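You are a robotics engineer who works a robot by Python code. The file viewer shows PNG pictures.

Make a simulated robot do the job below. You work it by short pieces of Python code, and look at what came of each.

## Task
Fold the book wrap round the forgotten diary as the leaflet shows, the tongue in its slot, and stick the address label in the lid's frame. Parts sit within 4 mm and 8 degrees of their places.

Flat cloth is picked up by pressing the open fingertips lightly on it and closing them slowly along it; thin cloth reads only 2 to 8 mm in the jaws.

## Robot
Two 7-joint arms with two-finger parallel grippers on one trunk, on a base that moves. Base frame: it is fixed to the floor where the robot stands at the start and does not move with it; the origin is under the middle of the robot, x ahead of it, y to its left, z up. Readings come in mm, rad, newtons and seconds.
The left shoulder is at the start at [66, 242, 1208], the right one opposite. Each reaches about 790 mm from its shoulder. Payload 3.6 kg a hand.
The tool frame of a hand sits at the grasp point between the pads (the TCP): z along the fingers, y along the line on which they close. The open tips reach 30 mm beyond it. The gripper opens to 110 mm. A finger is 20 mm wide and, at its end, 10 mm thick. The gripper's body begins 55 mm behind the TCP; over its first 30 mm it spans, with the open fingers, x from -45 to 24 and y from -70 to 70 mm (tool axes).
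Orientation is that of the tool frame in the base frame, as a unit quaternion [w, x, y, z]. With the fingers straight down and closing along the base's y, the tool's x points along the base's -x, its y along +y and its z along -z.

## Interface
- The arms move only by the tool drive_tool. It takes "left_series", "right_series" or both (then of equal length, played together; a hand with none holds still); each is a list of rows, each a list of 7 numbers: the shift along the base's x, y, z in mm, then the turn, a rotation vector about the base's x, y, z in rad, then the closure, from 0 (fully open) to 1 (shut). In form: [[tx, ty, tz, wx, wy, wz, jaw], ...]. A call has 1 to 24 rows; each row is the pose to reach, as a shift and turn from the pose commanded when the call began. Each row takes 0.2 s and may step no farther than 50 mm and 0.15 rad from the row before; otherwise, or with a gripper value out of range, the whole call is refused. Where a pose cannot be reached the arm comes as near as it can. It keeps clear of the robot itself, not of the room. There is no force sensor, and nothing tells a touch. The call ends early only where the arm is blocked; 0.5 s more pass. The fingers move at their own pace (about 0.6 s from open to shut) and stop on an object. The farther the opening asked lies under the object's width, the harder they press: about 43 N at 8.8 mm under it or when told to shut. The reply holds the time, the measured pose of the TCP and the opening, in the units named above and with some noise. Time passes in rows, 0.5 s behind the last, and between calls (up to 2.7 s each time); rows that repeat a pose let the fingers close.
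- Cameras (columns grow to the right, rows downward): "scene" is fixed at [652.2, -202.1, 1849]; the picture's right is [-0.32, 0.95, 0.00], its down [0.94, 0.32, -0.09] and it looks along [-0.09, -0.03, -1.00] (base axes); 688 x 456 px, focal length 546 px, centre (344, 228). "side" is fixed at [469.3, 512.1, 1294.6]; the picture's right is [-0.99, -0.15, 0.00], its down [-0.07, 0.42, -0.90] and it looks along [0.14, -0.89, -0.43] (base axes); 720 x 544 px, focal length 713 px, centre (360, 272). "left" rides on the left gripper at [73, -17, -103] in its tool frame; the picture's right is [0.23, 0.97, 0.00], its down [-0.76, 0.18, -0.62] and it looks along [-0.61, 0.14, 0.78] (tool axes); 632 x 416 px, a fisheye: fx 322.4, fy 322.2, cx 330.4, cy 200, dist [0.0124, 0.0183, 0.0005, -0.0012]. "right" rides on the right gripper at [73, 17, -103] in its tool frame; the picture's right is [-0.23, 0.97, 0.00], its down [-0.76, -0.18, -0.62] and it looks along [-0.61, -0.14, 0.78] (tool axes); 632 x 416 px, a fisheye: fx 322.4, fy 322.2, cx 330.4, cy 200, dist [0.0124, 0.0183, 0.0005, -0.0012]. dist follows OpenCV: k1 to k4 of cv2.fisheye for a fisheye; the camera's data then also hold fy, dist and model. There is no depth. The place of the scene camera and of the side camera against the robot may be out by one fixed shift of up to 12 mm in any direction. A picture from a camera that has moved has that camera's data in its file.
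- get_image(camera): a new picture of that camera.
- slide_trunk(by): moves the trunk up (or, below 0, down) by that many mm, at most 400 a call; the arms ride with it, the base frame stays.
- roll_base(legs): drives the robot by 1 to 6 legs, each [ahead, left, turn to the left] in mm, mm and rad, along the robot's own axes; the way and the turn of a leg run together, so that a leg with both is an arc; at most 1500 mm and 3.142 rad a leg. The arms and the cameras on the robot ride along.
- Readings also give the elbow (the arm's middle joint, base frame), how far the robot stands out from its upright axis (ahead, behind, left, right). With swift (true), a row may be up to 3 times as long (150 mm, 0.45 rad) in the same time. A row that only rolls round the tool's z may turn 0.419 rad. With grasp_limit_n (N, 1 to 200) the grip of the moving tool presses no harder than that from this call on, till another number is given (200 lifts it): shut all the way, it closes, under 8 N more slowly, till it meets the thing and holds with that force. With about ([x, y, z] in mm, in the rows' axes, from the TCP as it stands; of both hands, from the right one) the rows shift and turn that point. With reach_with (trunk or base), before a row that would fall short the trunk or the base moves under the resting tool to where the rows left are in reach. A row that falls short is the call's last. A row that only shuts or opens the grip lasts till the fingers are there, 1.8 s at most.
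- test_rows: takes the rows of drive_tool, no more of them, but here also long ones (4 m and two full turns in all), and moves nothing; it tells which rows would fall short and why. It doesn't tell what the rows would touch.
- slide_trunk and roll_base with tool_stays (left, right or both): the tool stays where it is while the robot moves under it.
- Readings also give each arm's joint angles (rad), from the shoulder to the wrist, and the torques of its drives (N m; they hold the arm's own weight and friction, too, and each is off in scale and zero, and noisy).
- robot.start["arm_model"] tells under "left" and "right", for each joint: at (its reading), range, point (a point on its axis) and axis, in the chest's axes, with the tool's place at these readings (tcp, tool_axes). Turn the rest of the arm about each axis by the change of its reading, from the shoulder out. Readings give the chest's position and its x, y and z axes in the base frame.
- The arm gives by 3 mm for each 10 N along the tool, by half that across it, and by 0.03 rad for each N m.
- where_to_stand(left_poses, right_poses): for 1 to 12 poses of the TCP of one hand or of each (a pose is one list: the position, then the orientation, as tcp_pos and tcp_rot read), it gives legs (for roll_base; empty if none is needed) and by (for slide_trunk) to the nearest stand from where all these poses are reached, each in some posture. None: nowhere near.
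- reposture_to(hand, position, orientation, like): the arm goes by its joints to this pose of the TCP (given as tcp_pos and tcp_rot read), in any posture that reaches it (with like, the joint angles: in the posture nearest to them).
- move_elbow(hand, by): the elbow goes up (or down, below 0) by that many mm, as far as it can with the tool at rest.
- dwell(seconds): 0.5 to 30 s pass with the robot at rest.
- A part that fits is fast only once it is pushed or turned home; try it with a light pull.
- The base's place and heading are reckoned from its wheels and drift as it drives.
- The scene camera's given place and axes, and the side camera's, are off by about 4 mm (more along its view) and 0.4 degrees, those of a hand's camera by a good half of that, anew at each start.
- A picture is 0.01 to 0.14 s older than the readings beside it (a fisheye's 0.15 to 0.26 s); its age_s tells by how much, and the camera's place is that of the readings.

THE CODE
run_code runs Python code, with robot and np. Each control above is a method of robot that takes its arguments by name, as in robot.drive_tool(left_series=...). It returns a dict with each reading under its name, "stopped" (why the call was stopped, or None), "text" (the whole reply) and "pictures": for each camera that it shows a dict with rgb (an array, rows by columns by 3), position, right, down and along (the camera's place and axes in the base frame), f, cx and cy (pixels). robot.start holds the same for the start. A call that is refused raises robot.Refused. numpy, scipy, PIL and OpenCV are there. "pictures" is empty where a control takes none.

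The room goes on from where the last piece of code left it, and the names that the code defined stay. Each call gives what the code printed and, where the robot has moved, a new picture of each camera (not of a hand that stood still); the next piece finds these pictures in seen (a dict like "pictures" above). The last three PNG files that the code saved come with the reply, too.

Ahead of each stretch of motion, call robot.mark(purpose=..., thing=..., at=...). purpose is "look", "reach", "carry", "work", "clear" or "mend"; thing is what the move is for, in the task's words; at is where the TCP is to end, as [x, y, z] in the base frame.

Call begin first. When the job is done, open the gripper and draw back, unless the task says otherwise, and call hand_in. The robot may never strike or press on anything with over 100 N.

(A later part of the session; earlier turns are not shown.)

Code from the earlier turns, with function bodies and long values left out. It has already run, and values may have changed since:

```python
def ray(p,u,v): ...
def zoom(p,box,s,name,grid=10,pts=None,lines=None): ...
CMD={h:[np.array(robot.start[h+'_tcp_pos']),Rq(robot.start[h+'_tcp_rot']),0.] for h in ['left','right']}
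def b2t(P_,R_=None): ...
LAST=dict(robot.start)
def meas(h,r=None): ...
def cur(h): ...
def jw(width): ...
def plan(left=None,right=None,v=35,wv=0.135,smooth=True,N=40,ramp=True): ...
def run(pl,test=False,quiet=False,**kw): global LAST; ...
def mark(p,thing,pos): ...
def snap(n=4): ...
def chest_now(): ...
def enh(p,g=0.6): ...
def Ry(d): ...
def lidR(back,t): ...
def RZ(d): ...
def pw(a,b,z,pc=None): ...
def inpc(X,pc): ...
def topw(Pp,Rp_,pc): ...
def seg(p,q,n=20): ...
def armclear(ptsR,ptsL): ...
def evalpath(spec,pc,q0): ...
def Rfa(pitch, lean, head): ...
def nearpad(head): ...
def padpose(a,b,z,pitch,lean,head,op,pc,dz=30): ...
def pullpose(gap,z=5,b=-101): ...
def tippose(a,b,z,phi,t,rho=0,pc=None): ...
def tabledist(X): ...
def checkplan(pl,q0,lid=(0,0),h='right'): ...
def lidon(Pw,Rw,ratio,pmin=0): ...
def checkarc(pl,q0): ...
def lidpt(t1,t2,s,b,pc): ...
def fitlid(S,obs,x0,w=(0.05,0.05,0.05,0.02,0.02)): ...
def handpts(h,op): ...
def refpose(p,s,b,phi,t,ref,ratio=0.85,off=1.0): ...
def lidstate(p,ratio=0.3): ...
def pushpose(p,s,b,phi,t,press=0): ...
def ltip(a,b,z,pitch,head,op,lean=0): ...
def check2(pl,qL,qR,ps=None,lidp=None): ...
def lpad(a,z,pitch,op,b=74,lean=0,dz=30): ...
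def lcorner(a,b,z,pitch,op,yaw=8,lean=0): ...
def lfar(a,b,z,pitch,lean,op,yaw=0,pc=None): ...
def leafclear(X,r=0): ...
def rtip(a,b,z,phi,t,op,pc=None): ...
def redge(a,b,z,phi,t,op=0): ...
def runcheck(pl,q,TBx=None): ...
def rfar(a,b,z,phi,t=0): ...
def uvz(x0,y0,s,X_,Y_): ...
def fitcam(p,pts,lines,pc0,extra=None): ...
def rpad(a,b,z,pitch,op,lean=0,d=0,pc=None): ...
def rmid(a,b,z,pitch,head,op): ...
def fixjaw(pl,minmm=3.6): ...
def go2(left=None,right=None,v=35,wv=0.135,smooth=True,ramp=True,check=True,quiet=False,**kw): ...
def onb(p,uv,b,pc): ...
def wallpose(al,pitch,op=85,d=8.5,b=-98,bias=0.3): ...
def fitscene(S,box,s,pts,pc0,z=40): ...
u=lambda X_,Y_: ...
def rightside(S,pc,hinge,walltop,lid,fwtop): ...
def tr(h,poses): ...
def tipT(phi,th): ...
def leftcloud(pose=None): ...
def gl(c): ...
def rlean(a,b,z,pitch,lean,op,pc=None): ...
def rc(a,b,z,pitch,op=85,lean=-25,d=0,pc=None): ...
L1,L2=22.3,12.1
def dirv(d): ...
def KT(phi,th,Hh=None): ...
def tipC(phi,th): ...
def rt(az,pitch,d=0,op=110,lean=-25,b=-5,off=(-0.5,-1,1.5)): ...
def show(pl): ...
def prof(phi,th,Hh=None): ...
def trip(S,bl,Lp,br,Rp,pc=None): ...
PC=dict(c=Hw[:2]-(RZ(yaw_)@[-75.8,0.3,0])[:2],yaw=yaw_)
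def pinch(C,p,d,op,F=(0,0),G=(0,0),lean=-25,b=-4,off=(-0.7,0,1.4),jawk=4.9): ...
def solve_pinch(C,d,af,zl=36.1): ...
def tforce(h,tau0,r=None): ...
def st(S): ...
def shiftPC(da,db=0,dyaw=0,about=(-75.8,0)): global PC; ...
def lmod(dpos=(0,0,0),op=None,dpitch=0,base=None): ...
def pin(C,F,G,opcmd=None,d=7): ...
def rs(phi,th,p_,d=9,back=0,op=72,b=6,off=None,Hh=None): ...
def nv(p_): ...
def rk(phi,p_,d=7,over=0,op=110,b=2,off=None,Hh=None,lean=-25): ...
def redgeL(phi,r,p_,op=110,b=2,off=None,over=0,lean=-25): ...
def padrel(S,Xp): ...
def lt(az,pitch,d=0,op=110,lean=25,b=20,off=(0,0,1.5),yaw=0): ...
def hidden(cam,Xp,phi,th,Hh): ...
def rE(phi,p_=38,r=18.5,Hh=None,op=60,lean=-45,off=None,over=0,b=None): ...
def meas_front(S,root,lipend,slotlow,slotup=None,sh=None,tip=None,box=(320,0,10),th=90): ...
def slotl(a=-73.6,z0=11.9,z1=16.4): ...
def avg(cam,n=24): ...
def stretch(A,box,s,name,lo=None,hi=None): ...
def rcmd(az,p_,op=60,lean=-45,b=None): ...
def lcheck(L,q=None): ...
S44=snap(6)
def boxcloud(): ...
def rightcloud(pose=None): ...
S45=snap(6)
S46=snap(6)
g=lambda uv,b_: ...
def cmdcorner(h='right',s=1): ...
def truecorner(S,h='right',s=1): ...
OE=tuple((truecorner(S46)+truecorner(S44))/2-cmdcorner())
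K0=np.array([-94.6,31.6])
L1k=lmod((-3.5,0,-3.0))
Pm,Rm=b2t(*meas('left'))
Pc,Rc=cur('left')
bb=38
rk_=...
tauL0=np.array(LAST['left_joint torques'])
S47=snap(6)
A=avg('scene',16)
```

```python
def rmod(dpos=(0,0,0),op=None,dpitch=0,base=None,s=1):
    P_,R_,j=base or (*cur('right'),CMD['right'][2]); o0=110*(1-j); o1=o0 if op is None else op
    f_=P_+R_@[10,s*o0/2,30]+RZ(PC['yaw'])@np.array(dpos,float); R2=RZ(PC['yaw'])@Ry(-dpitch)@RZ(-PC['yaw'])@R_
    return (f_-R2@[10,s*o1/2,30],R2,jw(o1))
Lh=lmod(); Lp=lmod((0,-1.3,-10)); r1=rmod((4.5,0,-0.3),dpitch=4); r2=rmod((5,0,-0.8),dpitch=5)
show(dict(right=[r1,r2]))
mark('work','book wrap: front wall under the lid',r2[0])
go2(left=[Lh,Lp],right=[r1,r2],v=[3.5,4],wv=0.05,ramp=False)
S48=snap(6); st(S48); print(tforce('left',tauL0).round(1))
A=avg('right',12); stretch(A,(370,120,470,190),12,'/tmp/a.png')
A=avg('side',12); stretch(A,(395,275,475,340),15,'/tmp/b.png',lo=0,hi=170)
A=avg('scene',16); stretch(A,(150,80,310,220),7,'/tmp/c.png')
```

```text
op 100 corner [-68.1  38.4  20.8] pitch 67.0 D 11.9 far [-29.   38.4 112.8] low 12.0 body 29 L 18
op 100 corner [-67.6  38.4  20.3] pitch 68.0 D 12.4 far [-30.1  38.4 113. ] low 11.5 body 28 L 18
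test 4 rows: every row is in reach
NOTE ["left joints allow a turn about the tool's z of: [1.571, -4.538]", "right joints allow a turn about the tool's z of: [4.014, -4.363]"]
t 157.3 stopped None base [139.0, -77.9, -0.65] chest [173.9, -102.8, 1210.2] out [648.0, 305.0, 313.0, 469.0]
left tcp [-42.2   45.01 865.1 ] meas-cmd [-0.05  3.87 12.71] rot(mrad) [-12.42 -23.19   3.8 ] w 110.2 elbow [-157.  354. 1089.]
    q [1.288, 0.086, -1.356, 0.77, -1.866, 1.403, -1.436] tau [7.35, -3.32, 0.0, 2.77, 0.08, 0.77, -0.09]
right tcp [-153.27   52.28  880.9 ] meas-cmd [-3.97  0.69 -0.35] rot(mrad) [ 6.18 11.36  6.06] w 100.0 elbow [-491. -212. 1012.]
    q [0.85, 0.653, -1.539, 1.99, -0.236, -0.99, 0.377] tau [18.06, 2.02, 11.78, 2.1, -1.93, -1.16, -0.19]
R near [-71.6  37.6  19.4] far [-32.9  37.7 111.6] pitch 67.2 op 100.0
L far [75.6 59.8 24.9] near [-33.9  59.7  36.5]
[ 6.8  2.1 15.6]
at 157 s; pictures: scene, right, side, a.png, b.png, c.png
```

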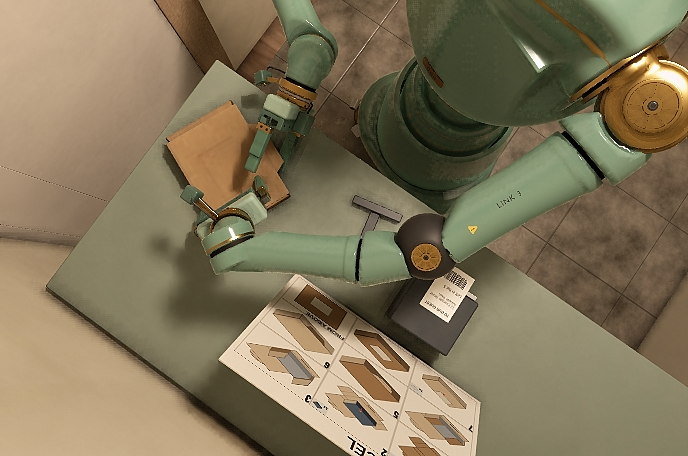

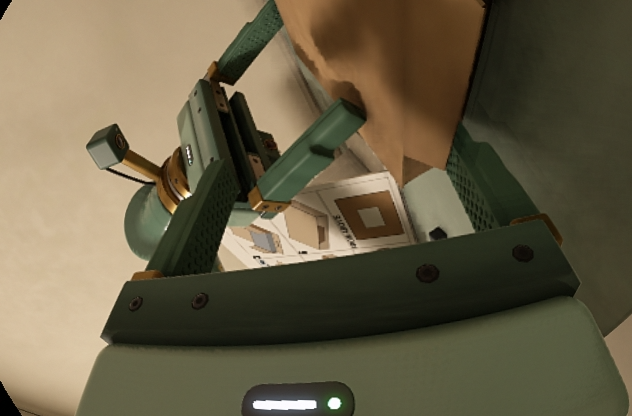

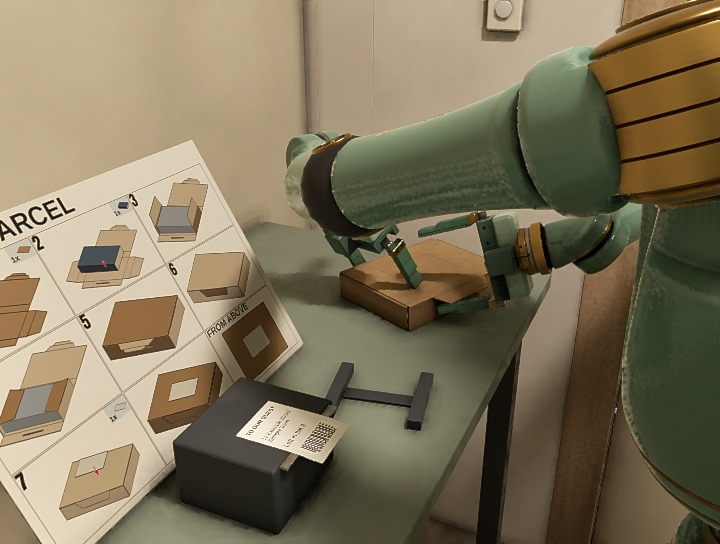

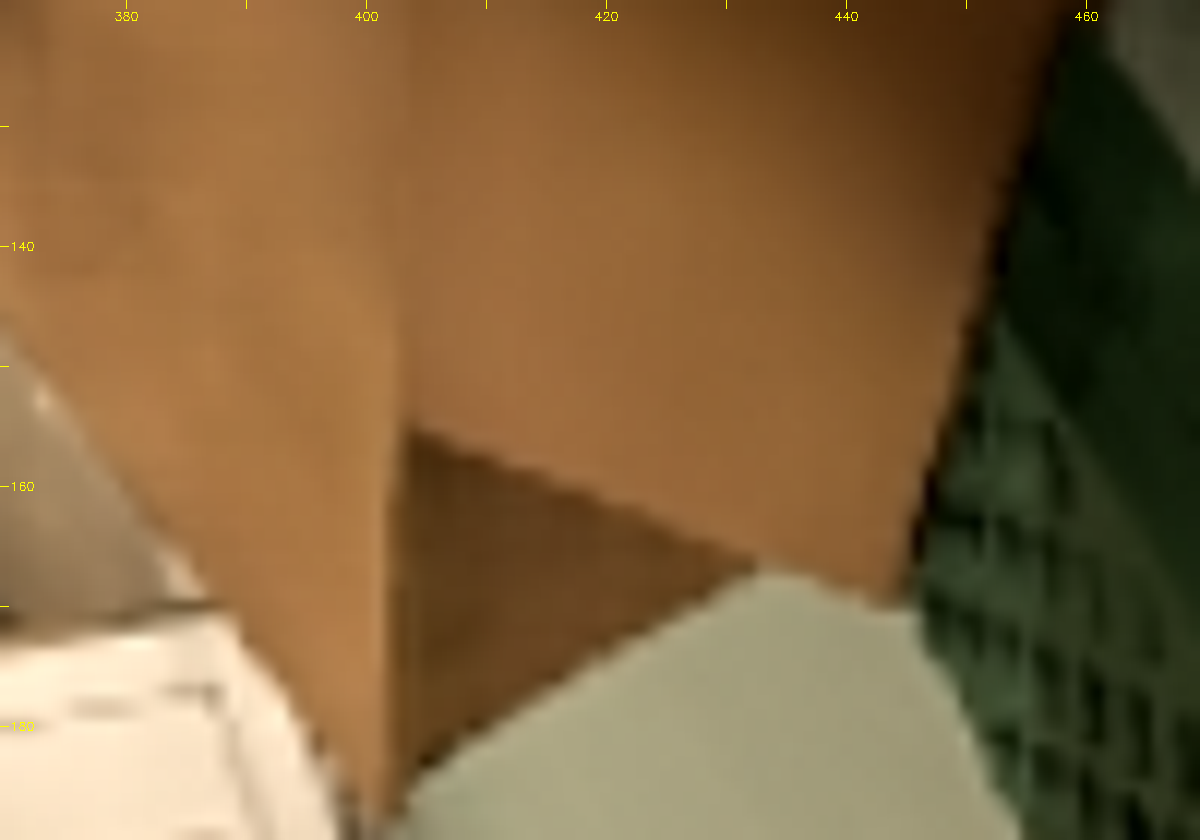

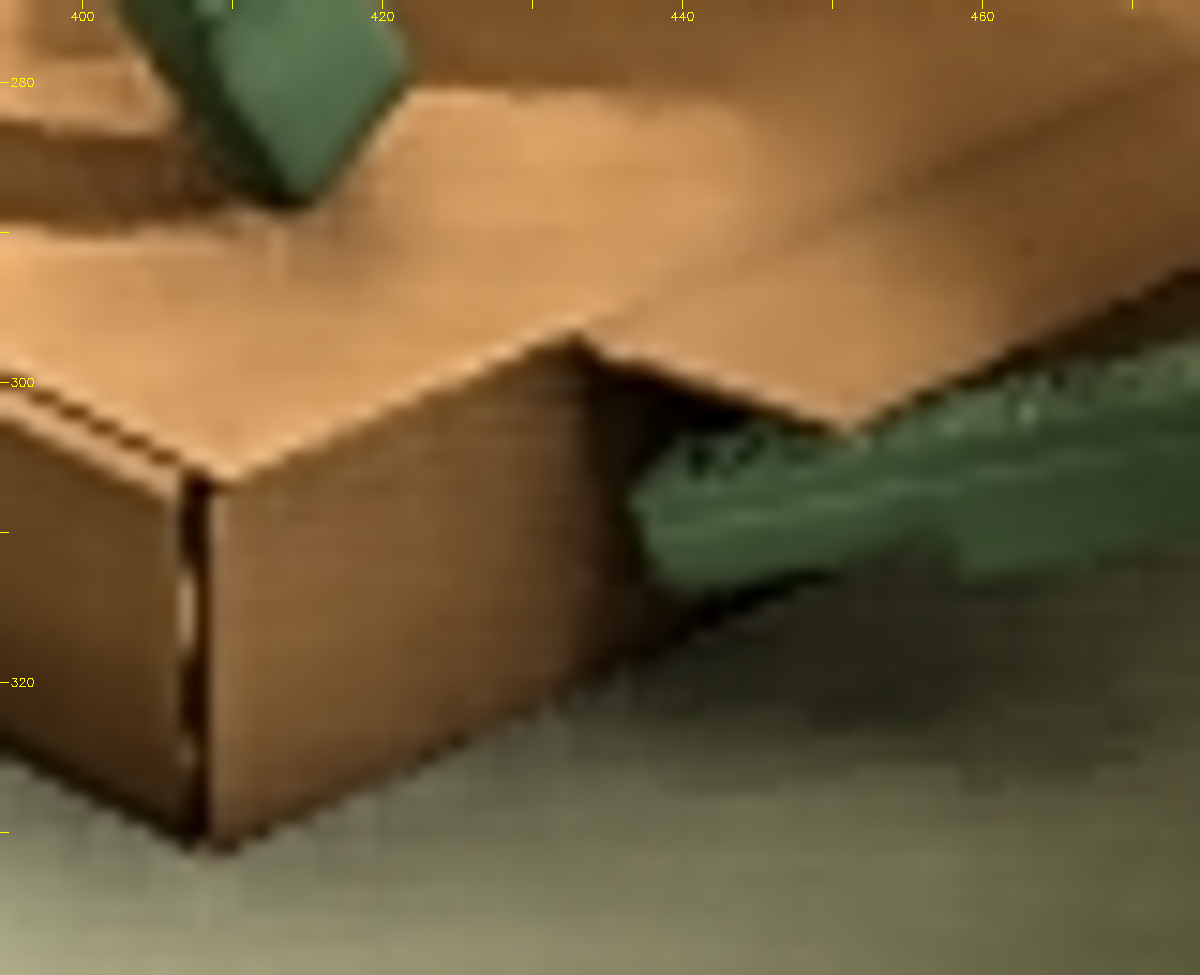

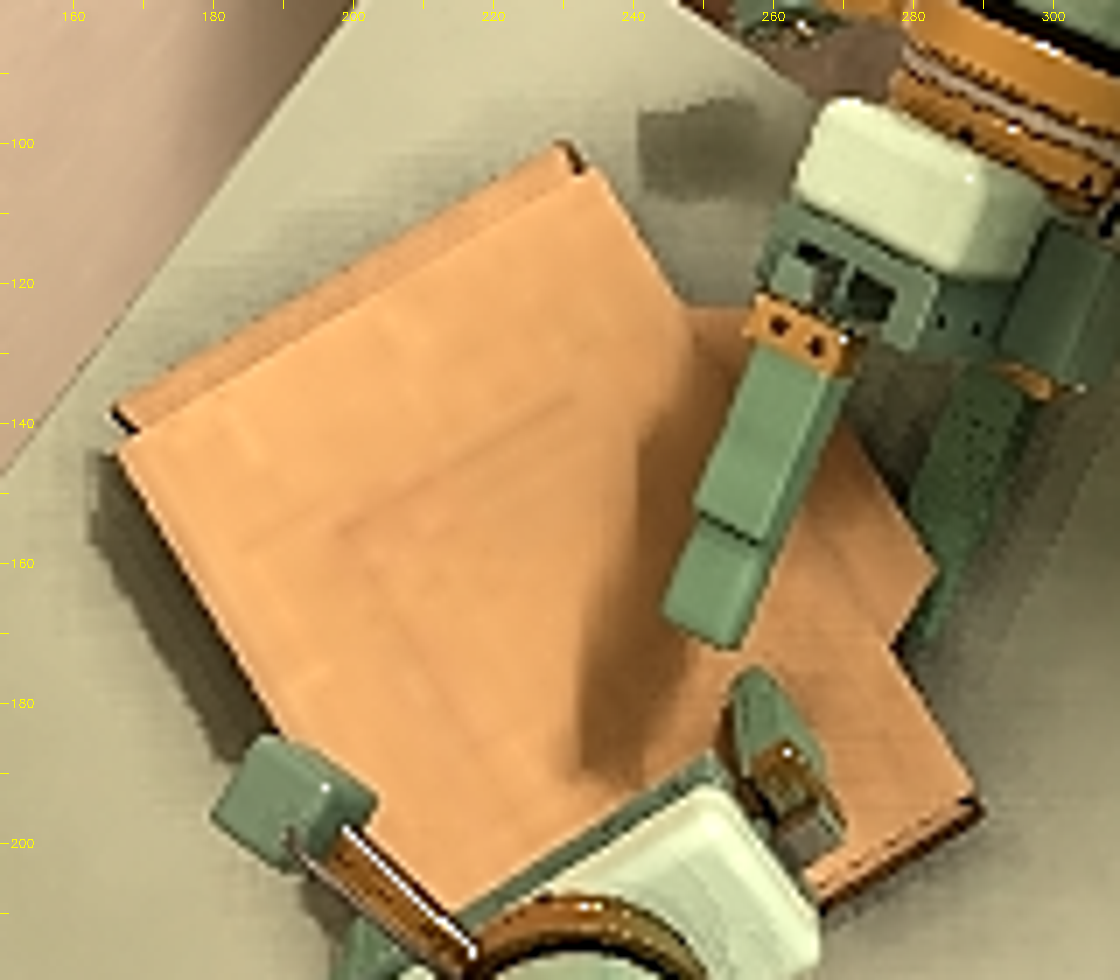

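```python
p=S46['right']; P_,R_=p['hp']
def ontoolx(p,uv,x=10):
    P_,R_=p['hp']; d=R_.T@ray(p,*uv); o=R_.T@(p['position']-P_); return o+d*(x-o[0])/d[0]
for uv in [(397,123),(405,120.5),(413,124),(420,136),(425,150),(438,150),(447,170),(470,226),(403,160),(410,180),(425,232)]:
    X=ontoolx(p,uv); print(uv,(X-[0,p['wd']/2,0]).round(1))
def rb(az,pitch,d,lean=-45,b=20,op=0,off=None,T=9.5):
    R_=Rfa(pitch,lean,270); p_=np.radians(pitch)
    C=np.array([az[0],b,az[1]])+d*np.array([np.sin(p_),0,-np.cos(p_)])-np.array(OE if off is None else off)
    return (*topw(C-R_@[10,-(op/2+T),30],R_,PC),jw(op))
def rbk(phi,pitch,d=9,gap=0,Hh=None,**kw):
    K=KT(phi,0,Hh)[0]; return rb(K-(0.95+gap)*nv(pitch),pitch,d,**kw)
def showb(L):
    for P_,R_,j in L:
        op=110*(1-j); n=(RZ(PC['yaw']).T@R_)@[0,-1,0]; g=lambda y:(inpc(P_+R_@[10,y,30],PC)[0]+OE).round(1)
        print('op %.0f p %.0f'%(op,np.degrees(np.arctan2(n[2],n[0]))),'near',g(op/2),'far',g(-op/2),'farback',g(-op/2-9.5))
Pm,Rm=b2t(*meas('left')); TL=leftcloud((Pm,Rm,0)); ch=chest_now()
keys=[rt((-97,21.5),56,-0.7,op=88,lean=-30,b=37,off=OE),rb((-99,45),25,0,lean=-33,b=27,op=30),rbk(12,-14,8,gap=3.5,lean=-35,b=22),rbk(30,-10,9,lean=-39,b=22),rbk(48,3,9,lean=-45,b=22)]
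pl=fixjaw(plan(right=keys,v=[20,25,15,7,6],wv=0.14))
showb(pl['right']); q=runcheck(dict(right=[(P_+RZ(PC['yaw'])@OE,R_,j) for P_,R_,j in pl['right']]),np.array(LAST['right_joint angles'])); run(pl,test=True)
```

```text
(397, 123) [10.   3.2 29. ]
(405, 120.5) [10.   7.1 30.1]
(413, 124) [10.   9.7 25.4]
(420, 136) [10.  10.1 13.8]
(425, 150) [10.   9.4  2.6]
(438, 150) [10.  14.1  1.1]
(447, 170) [ 10.   13.6 -12.4]
(470, 226) [ 10.   12.4 -40.1]
(403, 160) [10.  -0.  -1.6]
(410, 180) [ 10.    0.  -14.4]
(425, 232) [ 10.   -0.5 -39.1]
op 96 p 64 near [-75.4  38.8  19.3] far [-33.4  38.8 105.7] farback [-29.3  38.8 114.3]
op 88 p 56 near [-96.   37.2  21.4] far [-47.   37.2  95. ] farback [-41.8  37.2 102.9]
op 74 p 49 near [-108.1   35.    25.3] far [-59.1  34.8  81. ] farback [-52.8  34.8  88.2]
op 60 p 41 near [-121.1   31.5   27. ] far [-75.9  31.3  66.2] farback [-68.7  31.3  72.4]
op 45 p 33 near [-131.4   28.3   27.6] far [-93.5  28.2  52.4] farback [-85.5  28.2  57.6]
op 31 p 25 near [-134.9   27.    28.2] far [-107.    27.    41.5] farback [-98.4  27.   45.6]
op 24 p 18 near [-133.9   26.8   28.3] far [-110.7   26.7   35.7] farback [-101.6   26.7   38.6]
op 18 p 10 near [-128.7   25.7   28.4] far [-110.5   25.7   31.6] farback [-101.2   25.6   33.2]
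op 12 p 2 near [-121.5   24.3   28.4] far [-109.1   24.3   28.9] farback [-99.6  24.3  29.3]
op 7 p -6 near [-115.    23.    28.2] far [-108.5   22.9   27.6] farback [-99.1  22.9  26.6]
op 0 p -13 near [-111.5   22.    27.4] far [-111.5   22.    27.4] farback [-102.2   22.    25.2]
op 0 p -12 near [-107.5   22.    22.3] far [-107.5   22.    22.3] farback [-98.2  22.   20.4]
op 0 p -8 near [-104.1   22.1   16.5] far [-104.1   22.1   16.5] farback [-94.7  22.1  15.3]
op 0 p -1 near [-100.6   22.1   12.2] far [-100.6   22.1   12.2] farback [-91.1  22.1  12.1]
op 0 p 3 near [-99.3  22.   10.3] far [-99.3  22.   10.3] farback [-89.8  22.   10.8]
op 96 [-59.  47.  65.] f-box 2.0 b-box 58 table 12 30 L 20 0.0 [ 0.87  0.65 -1.54  2.   -0.14 -1.    0.36] [-487. -210. 1013.] [-327.   22.  951.]
op 88 [-76.  46.  61.] f-box 22.4 b-box 74 table 14 38 L 21 0.0 [ 0.91  0.67 -1.56  2.06  0.07 -1.05  0.33] [-485. -217. 1023.] [-331.   22.  969.]
op 74 [-87.  43.  57.] f-box 34.5 b-box 81 table 19 46 L 24 0.0 [ 0.97  0.69 -1.57  2.1   0.26 -1.04  0.31] [-480. -225. 1035.] [-328.   16.  984.]
op 60 [-102.   40.   51.] f-box 27.8 b-box 85 table 22 57 L 33 0.0 [ 1.02  0.71 -1.59  2.12  0.43 -1.02  0.29] [-478. -232. 1047.] [-326.    9.  995.]
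op 45 [-115.   37.   44.] f-box 22.5 b-box 87 table 23 68 L 47 0.0 [ 1.07  0.73 -1.62  2.12  0.61 -0.98  0.26] [-475. -238. 1060.] [-321.    1. 1003.]
op 31 [-123.   35.   40.] f-box 25.8 b-box 81 table 25 76 L 58 0.0 [ 1.14  0.74 -1.64  2.09  0.8  -0.93  0.2 ] [-467. -242. 1073.] [-309.   -9. 1009.]
op 24 [-124.   35.   37.] f-box 28.0 b-box 72 table 26 81 L 62 0.0 [ 1.21  0.73 -1.67  2.04  1.03 -0.87  0.1 ] [-456. -244. 1087.] [-289.  -19. 1015.]
op 18 [-121.   34.   35.] f-box 27.6 b-box 62 table 28 84 L 59 0.0 [ 1.26  0.71 -1.69  1.95  1.3  -0.84 -0.04] [-446. -242. 1098.] [-264.  -31. 1019.]
op 12 [-115.   33.   34.] f-box 26.0 b-box 54 table 29 84 L 52 0.0 [ 1.28  0.68 -1.67  1.84  1.6  -0.88 -0.21] [-437. -238. 1101.] [-238.  -45. 1019.]
op 7 [-111.   31.   34.] f-box 22.1 b-box 44 table 28 83 L 54 0.0 [ 1.28  0.65 -1.63  1.72  1.86 -0.97 -0.33] [-429. -232. 1098.] [-212.  -58. 1017.]
op 0 [-110.   30.   33.] f-box 21.1 b-box 33 table 26 72 L 53 0.0 [ 1.27  0.61 -1.6   1.6   2.08 -1.08 -0.4 ] [-421. -223. 1094.] [-190.  -70. 1011.]
op 0 [-106.   30.   28.] f-box 16.4 b-box 27 table 21 67 L 50 0.0 [ 1.23  0.62 -1.57  1.6   2.06 -1.04 -0.46] [-428. -225. 1087.] [-194.  -76. 1003.]
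op 0 [-103.   30.   23.] f-box 13.9 b-box 24 table 16 58 L 50 0.0 [ 1.19  0.65 -1.55  1.63  1.99 -0.95 -0.53] [-440. -229. 1079.] [-207.  -80.  993.]
op 0 [-101.   29.   19.] f-box 13.2 b-box 25 table 13 46 L 51 0.0 [ 1.12  0.7  -1.52  1.68  1.86 -0.81 -0.61] [-457. -235. 1069.] [-227.  -83.  982.]
op 0 [-100.   29.   17.] f-box 13.3 b-box 23 table 11 38 L 53 0.0 [ 1.09  0.72 -1.51  1.71  1.79 -0.75 -0.65] [-466. -237. 1065.] [-237.  -84.  976.]
test 15 rows: every row is in reach
at 157 s; pictures: scene, side
```

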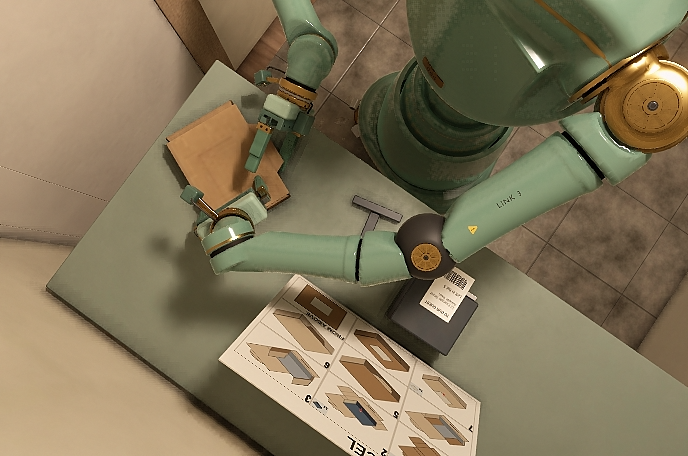

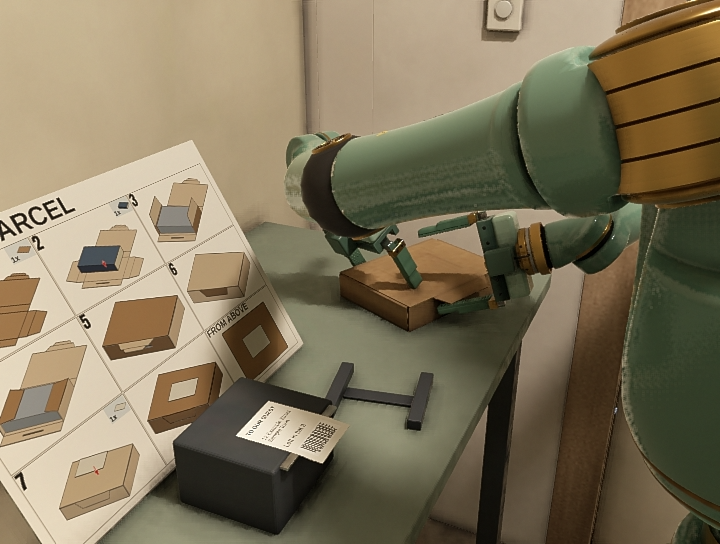

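```python
TF=9.8
keys=[rt((-102,21.5),55,-0.7,op=100,lean=-30,b=37,off=OE),rb((-100.5,46),25,0,lean=-33,b=27,op=32,T=TF),rbk(12,-14,8,gap=4.5,lean=-35,b=22,T=TF),rbk(30,-10,9,lean=-39,b=22,T=TF),rbk(48,3,9,lean=-45,b=22,T=TF)]
Lp2=lmod((0,-0.4,-3))
pl=fixjaw(plan(right=keys,v=[20,25,15,6,5],wv=0.14))
pl['left']=[Lp2]*len(pl['right'])
showb(pl['right'])
mark('work','book wrap: lip with the tongue',keys[-1][0])
run(pl)
S49=snap(6); st(S49); print(tforce('left',tauL0).round(1))
A=avg('right',12); stretch(A,(300,0,480,170),7,'/tmp/a.png')
A=avg('side',12); stretch(A,(395,265,515,340),11,'/tmp/b.png',lo=0,hi=170)
```

```text
op 100 p 64 near [-75.5  38.8  20.2] far [-32.   38.8 110.3] farback [-27.9  38.8 118.9]
op 100 p 57 near [-96.6  37.7  21.4] far [-41.8  37.7 105. ] farback [-36.6  37.7 113. ]
op 87 p 49 near [-110.6   35.6   25.7] far [-53.9  35.4  91.6] farback [-47.7  35.4  98.8]
op 70 p 42 near [-123.6   32.3   27.7] far [-71.3  32.   74.5] farback [-64.3  32.   80.8]
op 53 p 34 near [-134.4   28.9   27.8] far [-90.5  28.7  57.8] farback [-82.6  28.7  63.1]
op 36 p 27 near [-138.8   27.    28. ] far [-106.4   27.    44.4] farback [-98.   27.   48.7]
op 27 p 19 near [-138.    26.9   28.4] far [-112.1   26.8   37.5] farback [-103.2   26.8   40.6]
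op 21 p 12 near [-133.3   26.    28.5] far [-112.5   26.    32.9] farback [-103.2   26.    34.9]
op 15 p 4 near [-126.2   24.7   28.7] far [-111.1   24.7   29.9] farback [-101.7   24.7   30.6]
op 9 p -3 near [-118.9   23.4   28.6] far [-109.9   23.3   28.2] farback [-100.5   23.3   27.7]
op 0 p -11 near [-112.5   22.3   27.9] far [-112.5   22.3   27.9] farback [-103.1   22.3   26.1]
op 0 p -13 near [-110.4   21.9   25.5] far [-110.4   21.9   25.5] farback [-101.2   21.9   23.4]
op 0 p -11 near [-107.    22.1   20.7] far [-107.    22.1   20.7] farback [-97.6  22.1  18.9]
op 0 p -7 near [-103.9   22.1   16. ] far [-103.9   22.1   16. ] farback [-94.5  22.1  14.9]
op 0 p -0 near [-100.7   22.1   12. ] far [-100.7   22.1   12. ] farback [-91.2  22.1  12. ]
op 0 p 3 near [-99.6  22.   10.3] far [-99.6  22.   10.3] farback [-90.1  22.   10.8]
NOTE ["left joints allow a turn about the tool's z of: [1.571, -4.538]", "right joints allow a turn about the tool's z of: [4.538, -2.443]"]
t 161.0 stopped None base [139.1, -77.9, -0.65] chest [174.3, -102.8, 1210.4] out [648.0, 305.0, 311.0, 491.0]
left tcp [-43.56  45.03 864.4 ] meas-cmd [-1.25  4.25 15.01] rot(mrad) [-10.91 -10.5    1.62] w 110.3 elbow [-155.  355. 1087.]
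    q [1.288, 0.079, -1.356, 0.754, -1.859, 1.412, -1.449] tau [5.8, -2.64, -0.38, 2.25, -0.7, -0.11, -0.17]
right tcp [-180.78   40.25  842.9 ] meas-cmd [-0.05  1.5  -0.76] rot(mrad) [ 3.8   2.41 -2.09] w 0.1 elbow [-461. -243. 1076.]
    q [1.152, 0.721, -1.595, 1.717, 1.815, -0.684, -0.663] tau [18.04, 2.68, 10.8, 1.75, -0.03, 0.83, 0.0]
R near [-100.6   23.4   12. ] far [-100.5   23.4   12. ] pitch 2.8 op 0.1
L far [75.2 59.2 23.9] near [-34.4  59.2  36.7]
[ 3.3  3.4 20.6]
at 161 s; pictures: scene, right, side, a.png, b.png
```

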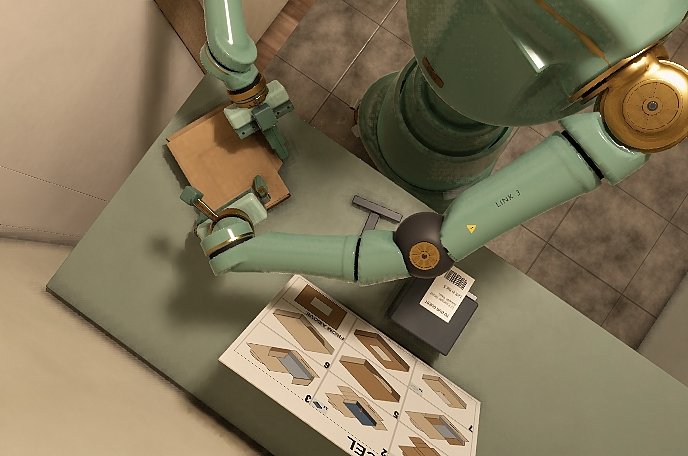

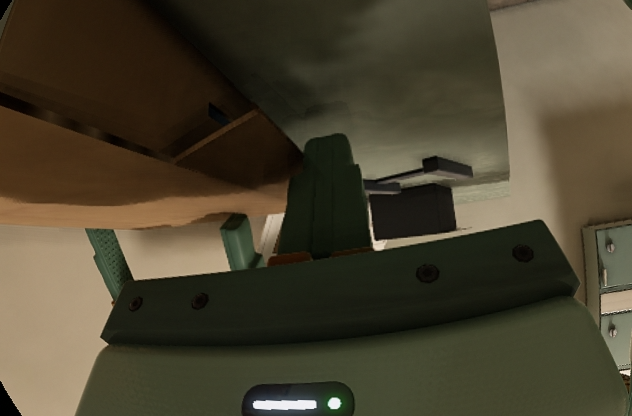

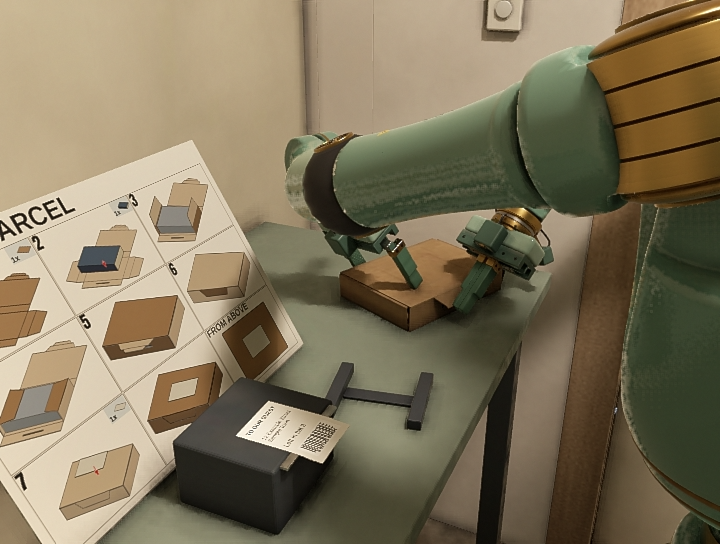

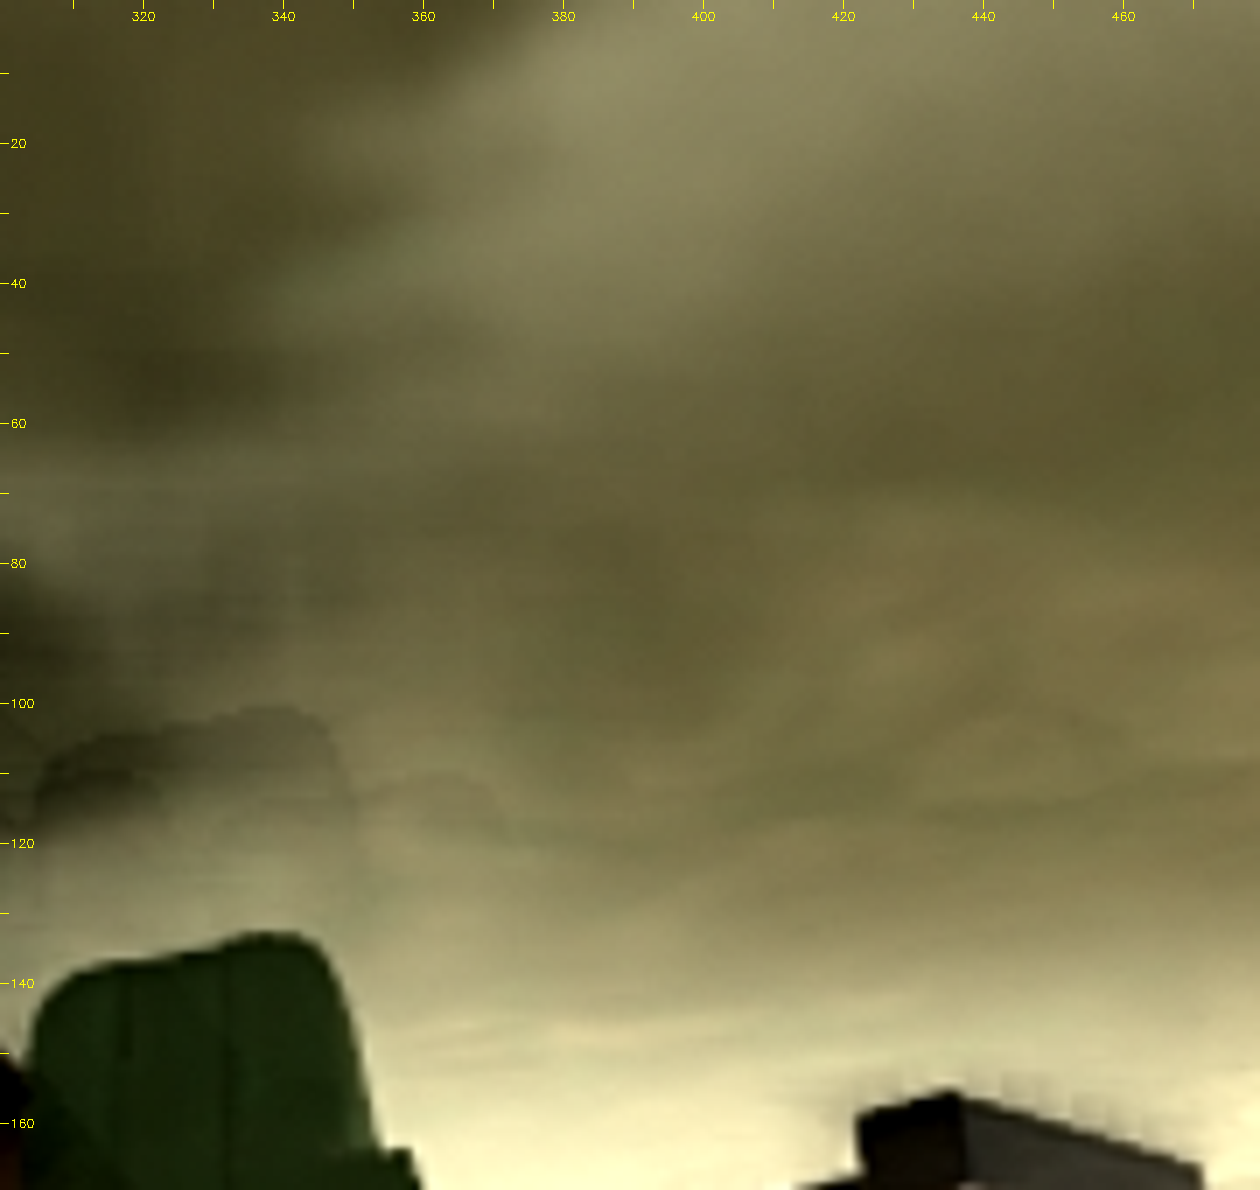

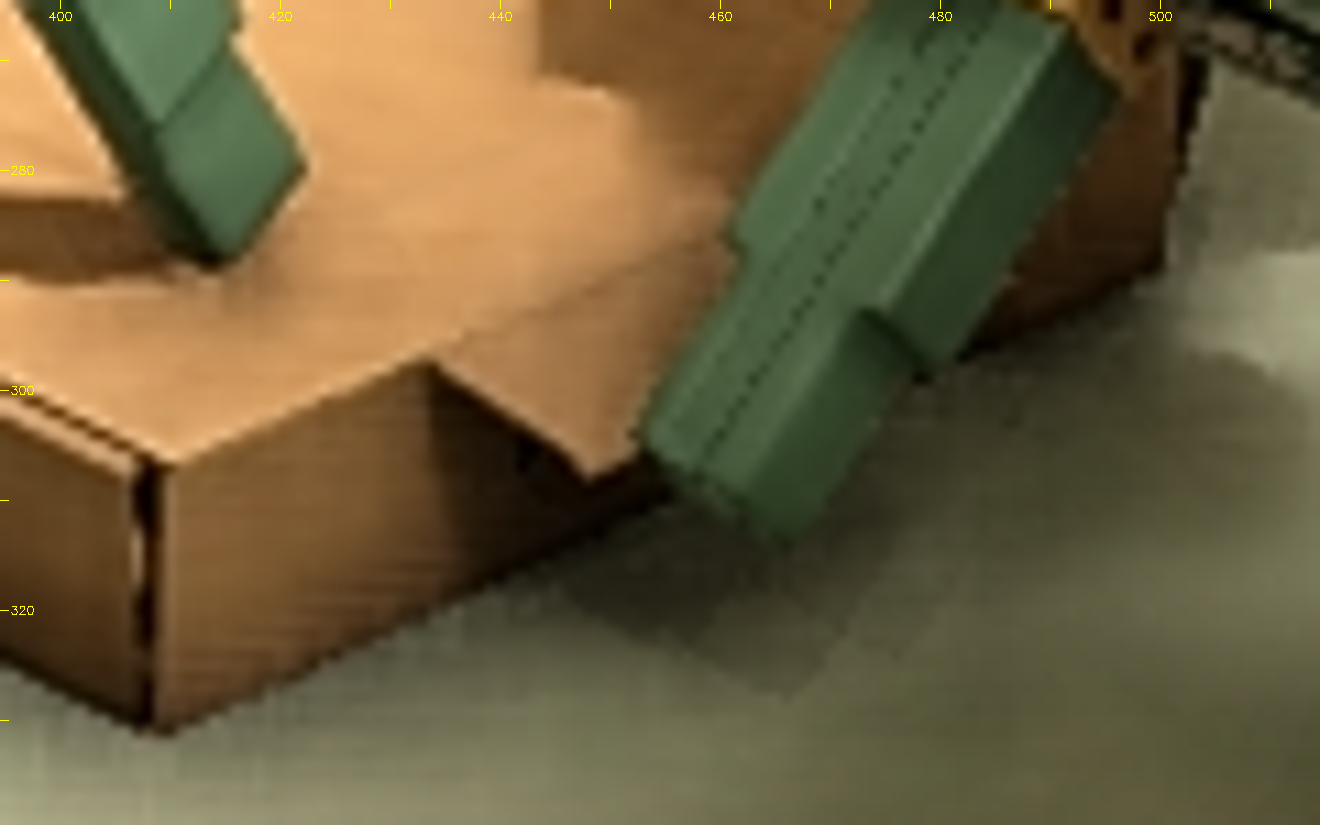

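```python
A=avg('right',24); A49=A
stretch(A,(150,70,320,190),8,'/tmp/a.png',lo=0,hi=110)
stretch(A,(195,85,285,145),15,'/tmp/b.png',lo=5,hi=75)
```

```text
at 161 s; pictures: a.png, b.png
```

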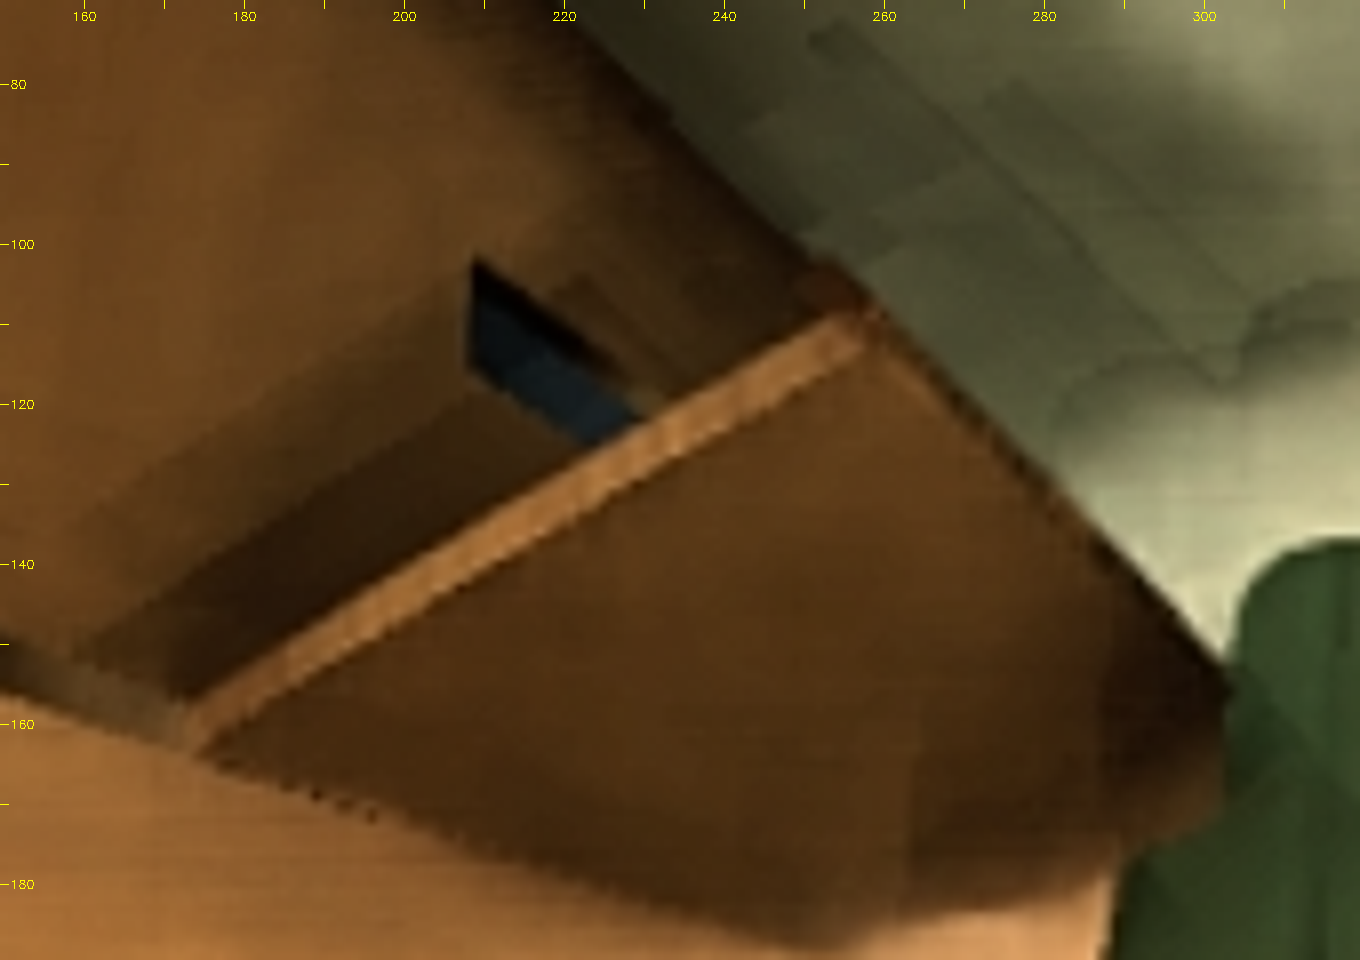

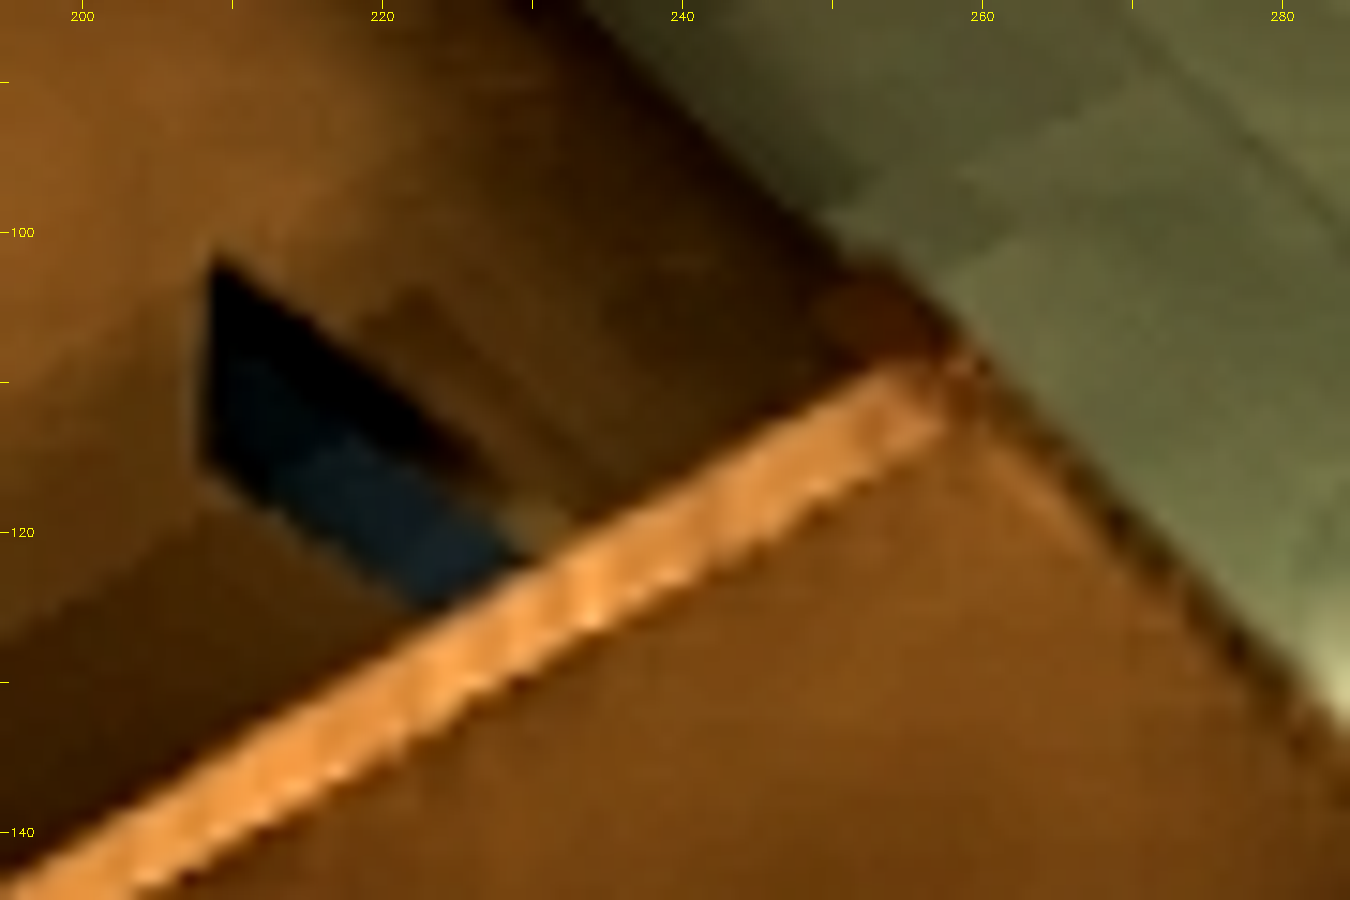

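```python
def mf(S,ro,ri,eo,ei,sl,su,sh=None,th=88):
    p=S['right']; g=lambda uv,b_:onb(p,uv,b_,PC)[[0,2]]
    ro,ri,eo,ei,sl,su=g(ro,-55),g(ri,-55),g(eo,-42),g(ei,-42),g(sl,-33.3),g(su,-33.3)
    r=(ro+ri)/2; e=(eo+ei)/2; ph=np.degrees(np.arctan2(r[1]-e[1],r[0]-e[0]))
    print('root',ro.round(1),ri.round(1),'end',eo.round(1),ei.round(1),'len %.1f phi %.1f'%(np.linalg.norm(r-e),ph),'slot low',sl.round(1),'up',su.round(1))
    print('root-slotlow',(r-sl).round(1),'end-slotlow',(e-sl).round(1))
    if sh: print('shoulder outer',g(sh[0],-32.3).round(1),'inner',g(sh[1],-32.3).round(1))
    return r,e,ph,sl,su
r,e,ph,sl,su=mf(S49,(174.5,163.5),(171.5,158.5),(257.5,112.8),(253.7,108.3),(208.8,101.5),(208,115.3),[(252.5,101.8),(248.5,105.5)])
print(inpc(S49['right']['position'],PC))
def card(Hh,phi,th):
    K,T=KT(phi,th,Hh); Sh=K+5.4*dirv(phi+th); Q=lambda X,b:pw(X[0],b,X[1]); out=[]
    for s in (1,-1):
        n1=s*0.9*dirv(phi-90); n2=s*0.9*dirv(phi+th-90)
        out+=[[Q(Hh+n1,-55),Q(K+n1,-42)],[Q(K+n2,-32.3),Q(Sh+n2,-32.3),Q(T+n2,-26.3),Q(T+n2,0)]]
    return out
q_=dict(S49['right']); q_['rgb']=(np.clip(A49/90,0,1)*255).astype('uint8')
zoom(q_,(160,80,310,180),9,'/tmp/a.png',lines=card(e-L1*dirv(ph),ph,88))
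```

```text
root [-76.5  37.6] [-75.6  36.2] end [-93.1  24.1] [-92.1  22.6] len 21.3 phi 39.3 slot low [-73.7  12.7] up [-73.4  17.3]
root-slotlow [-2.4 24.2] end-slotlow [-18.9  10.7]
shoulder outer [-88.   15.9] inner [-86.7  16.8]
[[-120.19 -115.34   57.32]]
at 161 s; pictures: a.png
```

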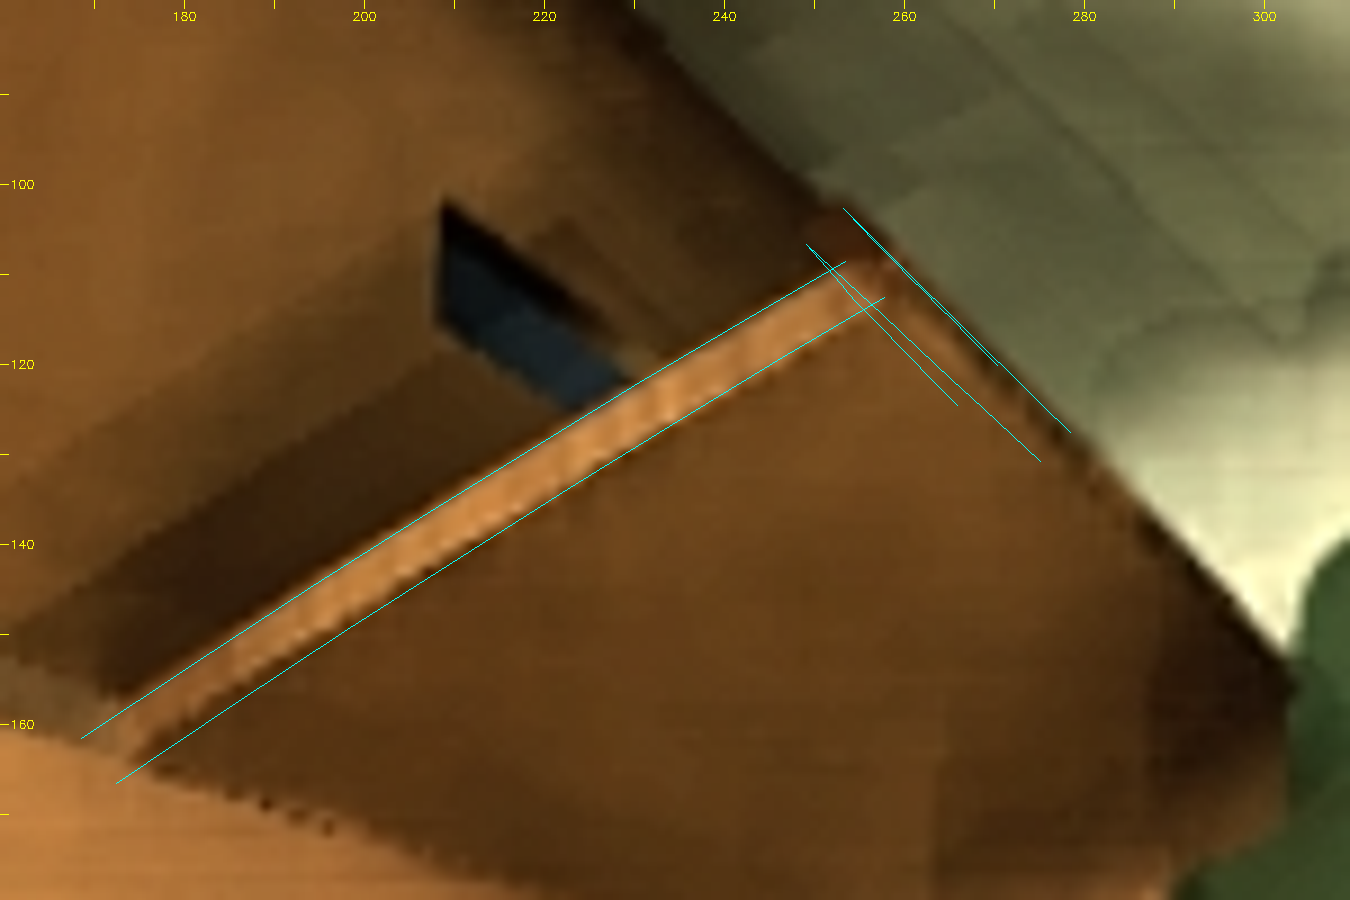

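```python
Lh=lmod(); Lu=lmod((0,1.1,8.5)); r1=rmod((3.9,0,-1.5)); r2=rmod((4.2,0,1.0))
mark('work','tongue to its slot',r2[0])
go2(left=[Lh,Lu],right=[r1,r2],v=[3,3],wv=0.05,ramp=False)
S50=snap(6); st(S50); print(tforce('left',tauL0).round(1))
A50=avg('right',24)
stretch(A50,(150,70,320,190),8,'/tmp/a.png',lo=0,hi=110)
A=avg('side',12); stretch(A,(395,265,515,340),11,'/tmp/b.png',lo=0,hi=170)
```

```text
test 5 rows: every row is in reach
NOTE ["left joints allow a turn about the tool's z of: [1.571, -4.538]", "right joints allow a turn about the tool's z of: [4.538, -2.269]"]
t 162.4 stopped None base [139.0, -78.0, -0.65] chest [175.5, -103.6, 1211.3] out [648.0, 305.0, 313.0, 489.0]
left tcp [-43.09  44.85 864.8 ] meas-cmd [-1.2   3.06  6.91] rot(mrad) [-4.05 -9.91  5.97] w 110.2 elbow [-153.  355. 1091.]
    q [1.29, 0.086, -1.36, 0.77, -1.864, 1.412, -1.428] tau [14.39, -4.6, 3.7, 3.63, 0.69, 0.43, -0.49]
right tcp [-177.97   36.07  841.9 ] meas-cmd [-1.13 -1.08 -2.76] rot(mrad) [5.51 9.17 4.64] w 0.1 elbow [-458. -239. 1073.]
    q [1.15, 0.714, -1.59, 1.7, 1.84, -0.698, -0.681] tau [24.2, 2.71, 14.58, 0.98, -0.06, 1.65, 0.0]
R near [-97.2  21.2   9.6] far [-97.1  21.2   9.6] pitch 2.4 op 0.1
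L far [75.4 60.3 24. ] near [-34.   59.6  37.1]
[2.5 3.6 4.7]
at 162 s; pictures: scene, side, a.png, b.png
```

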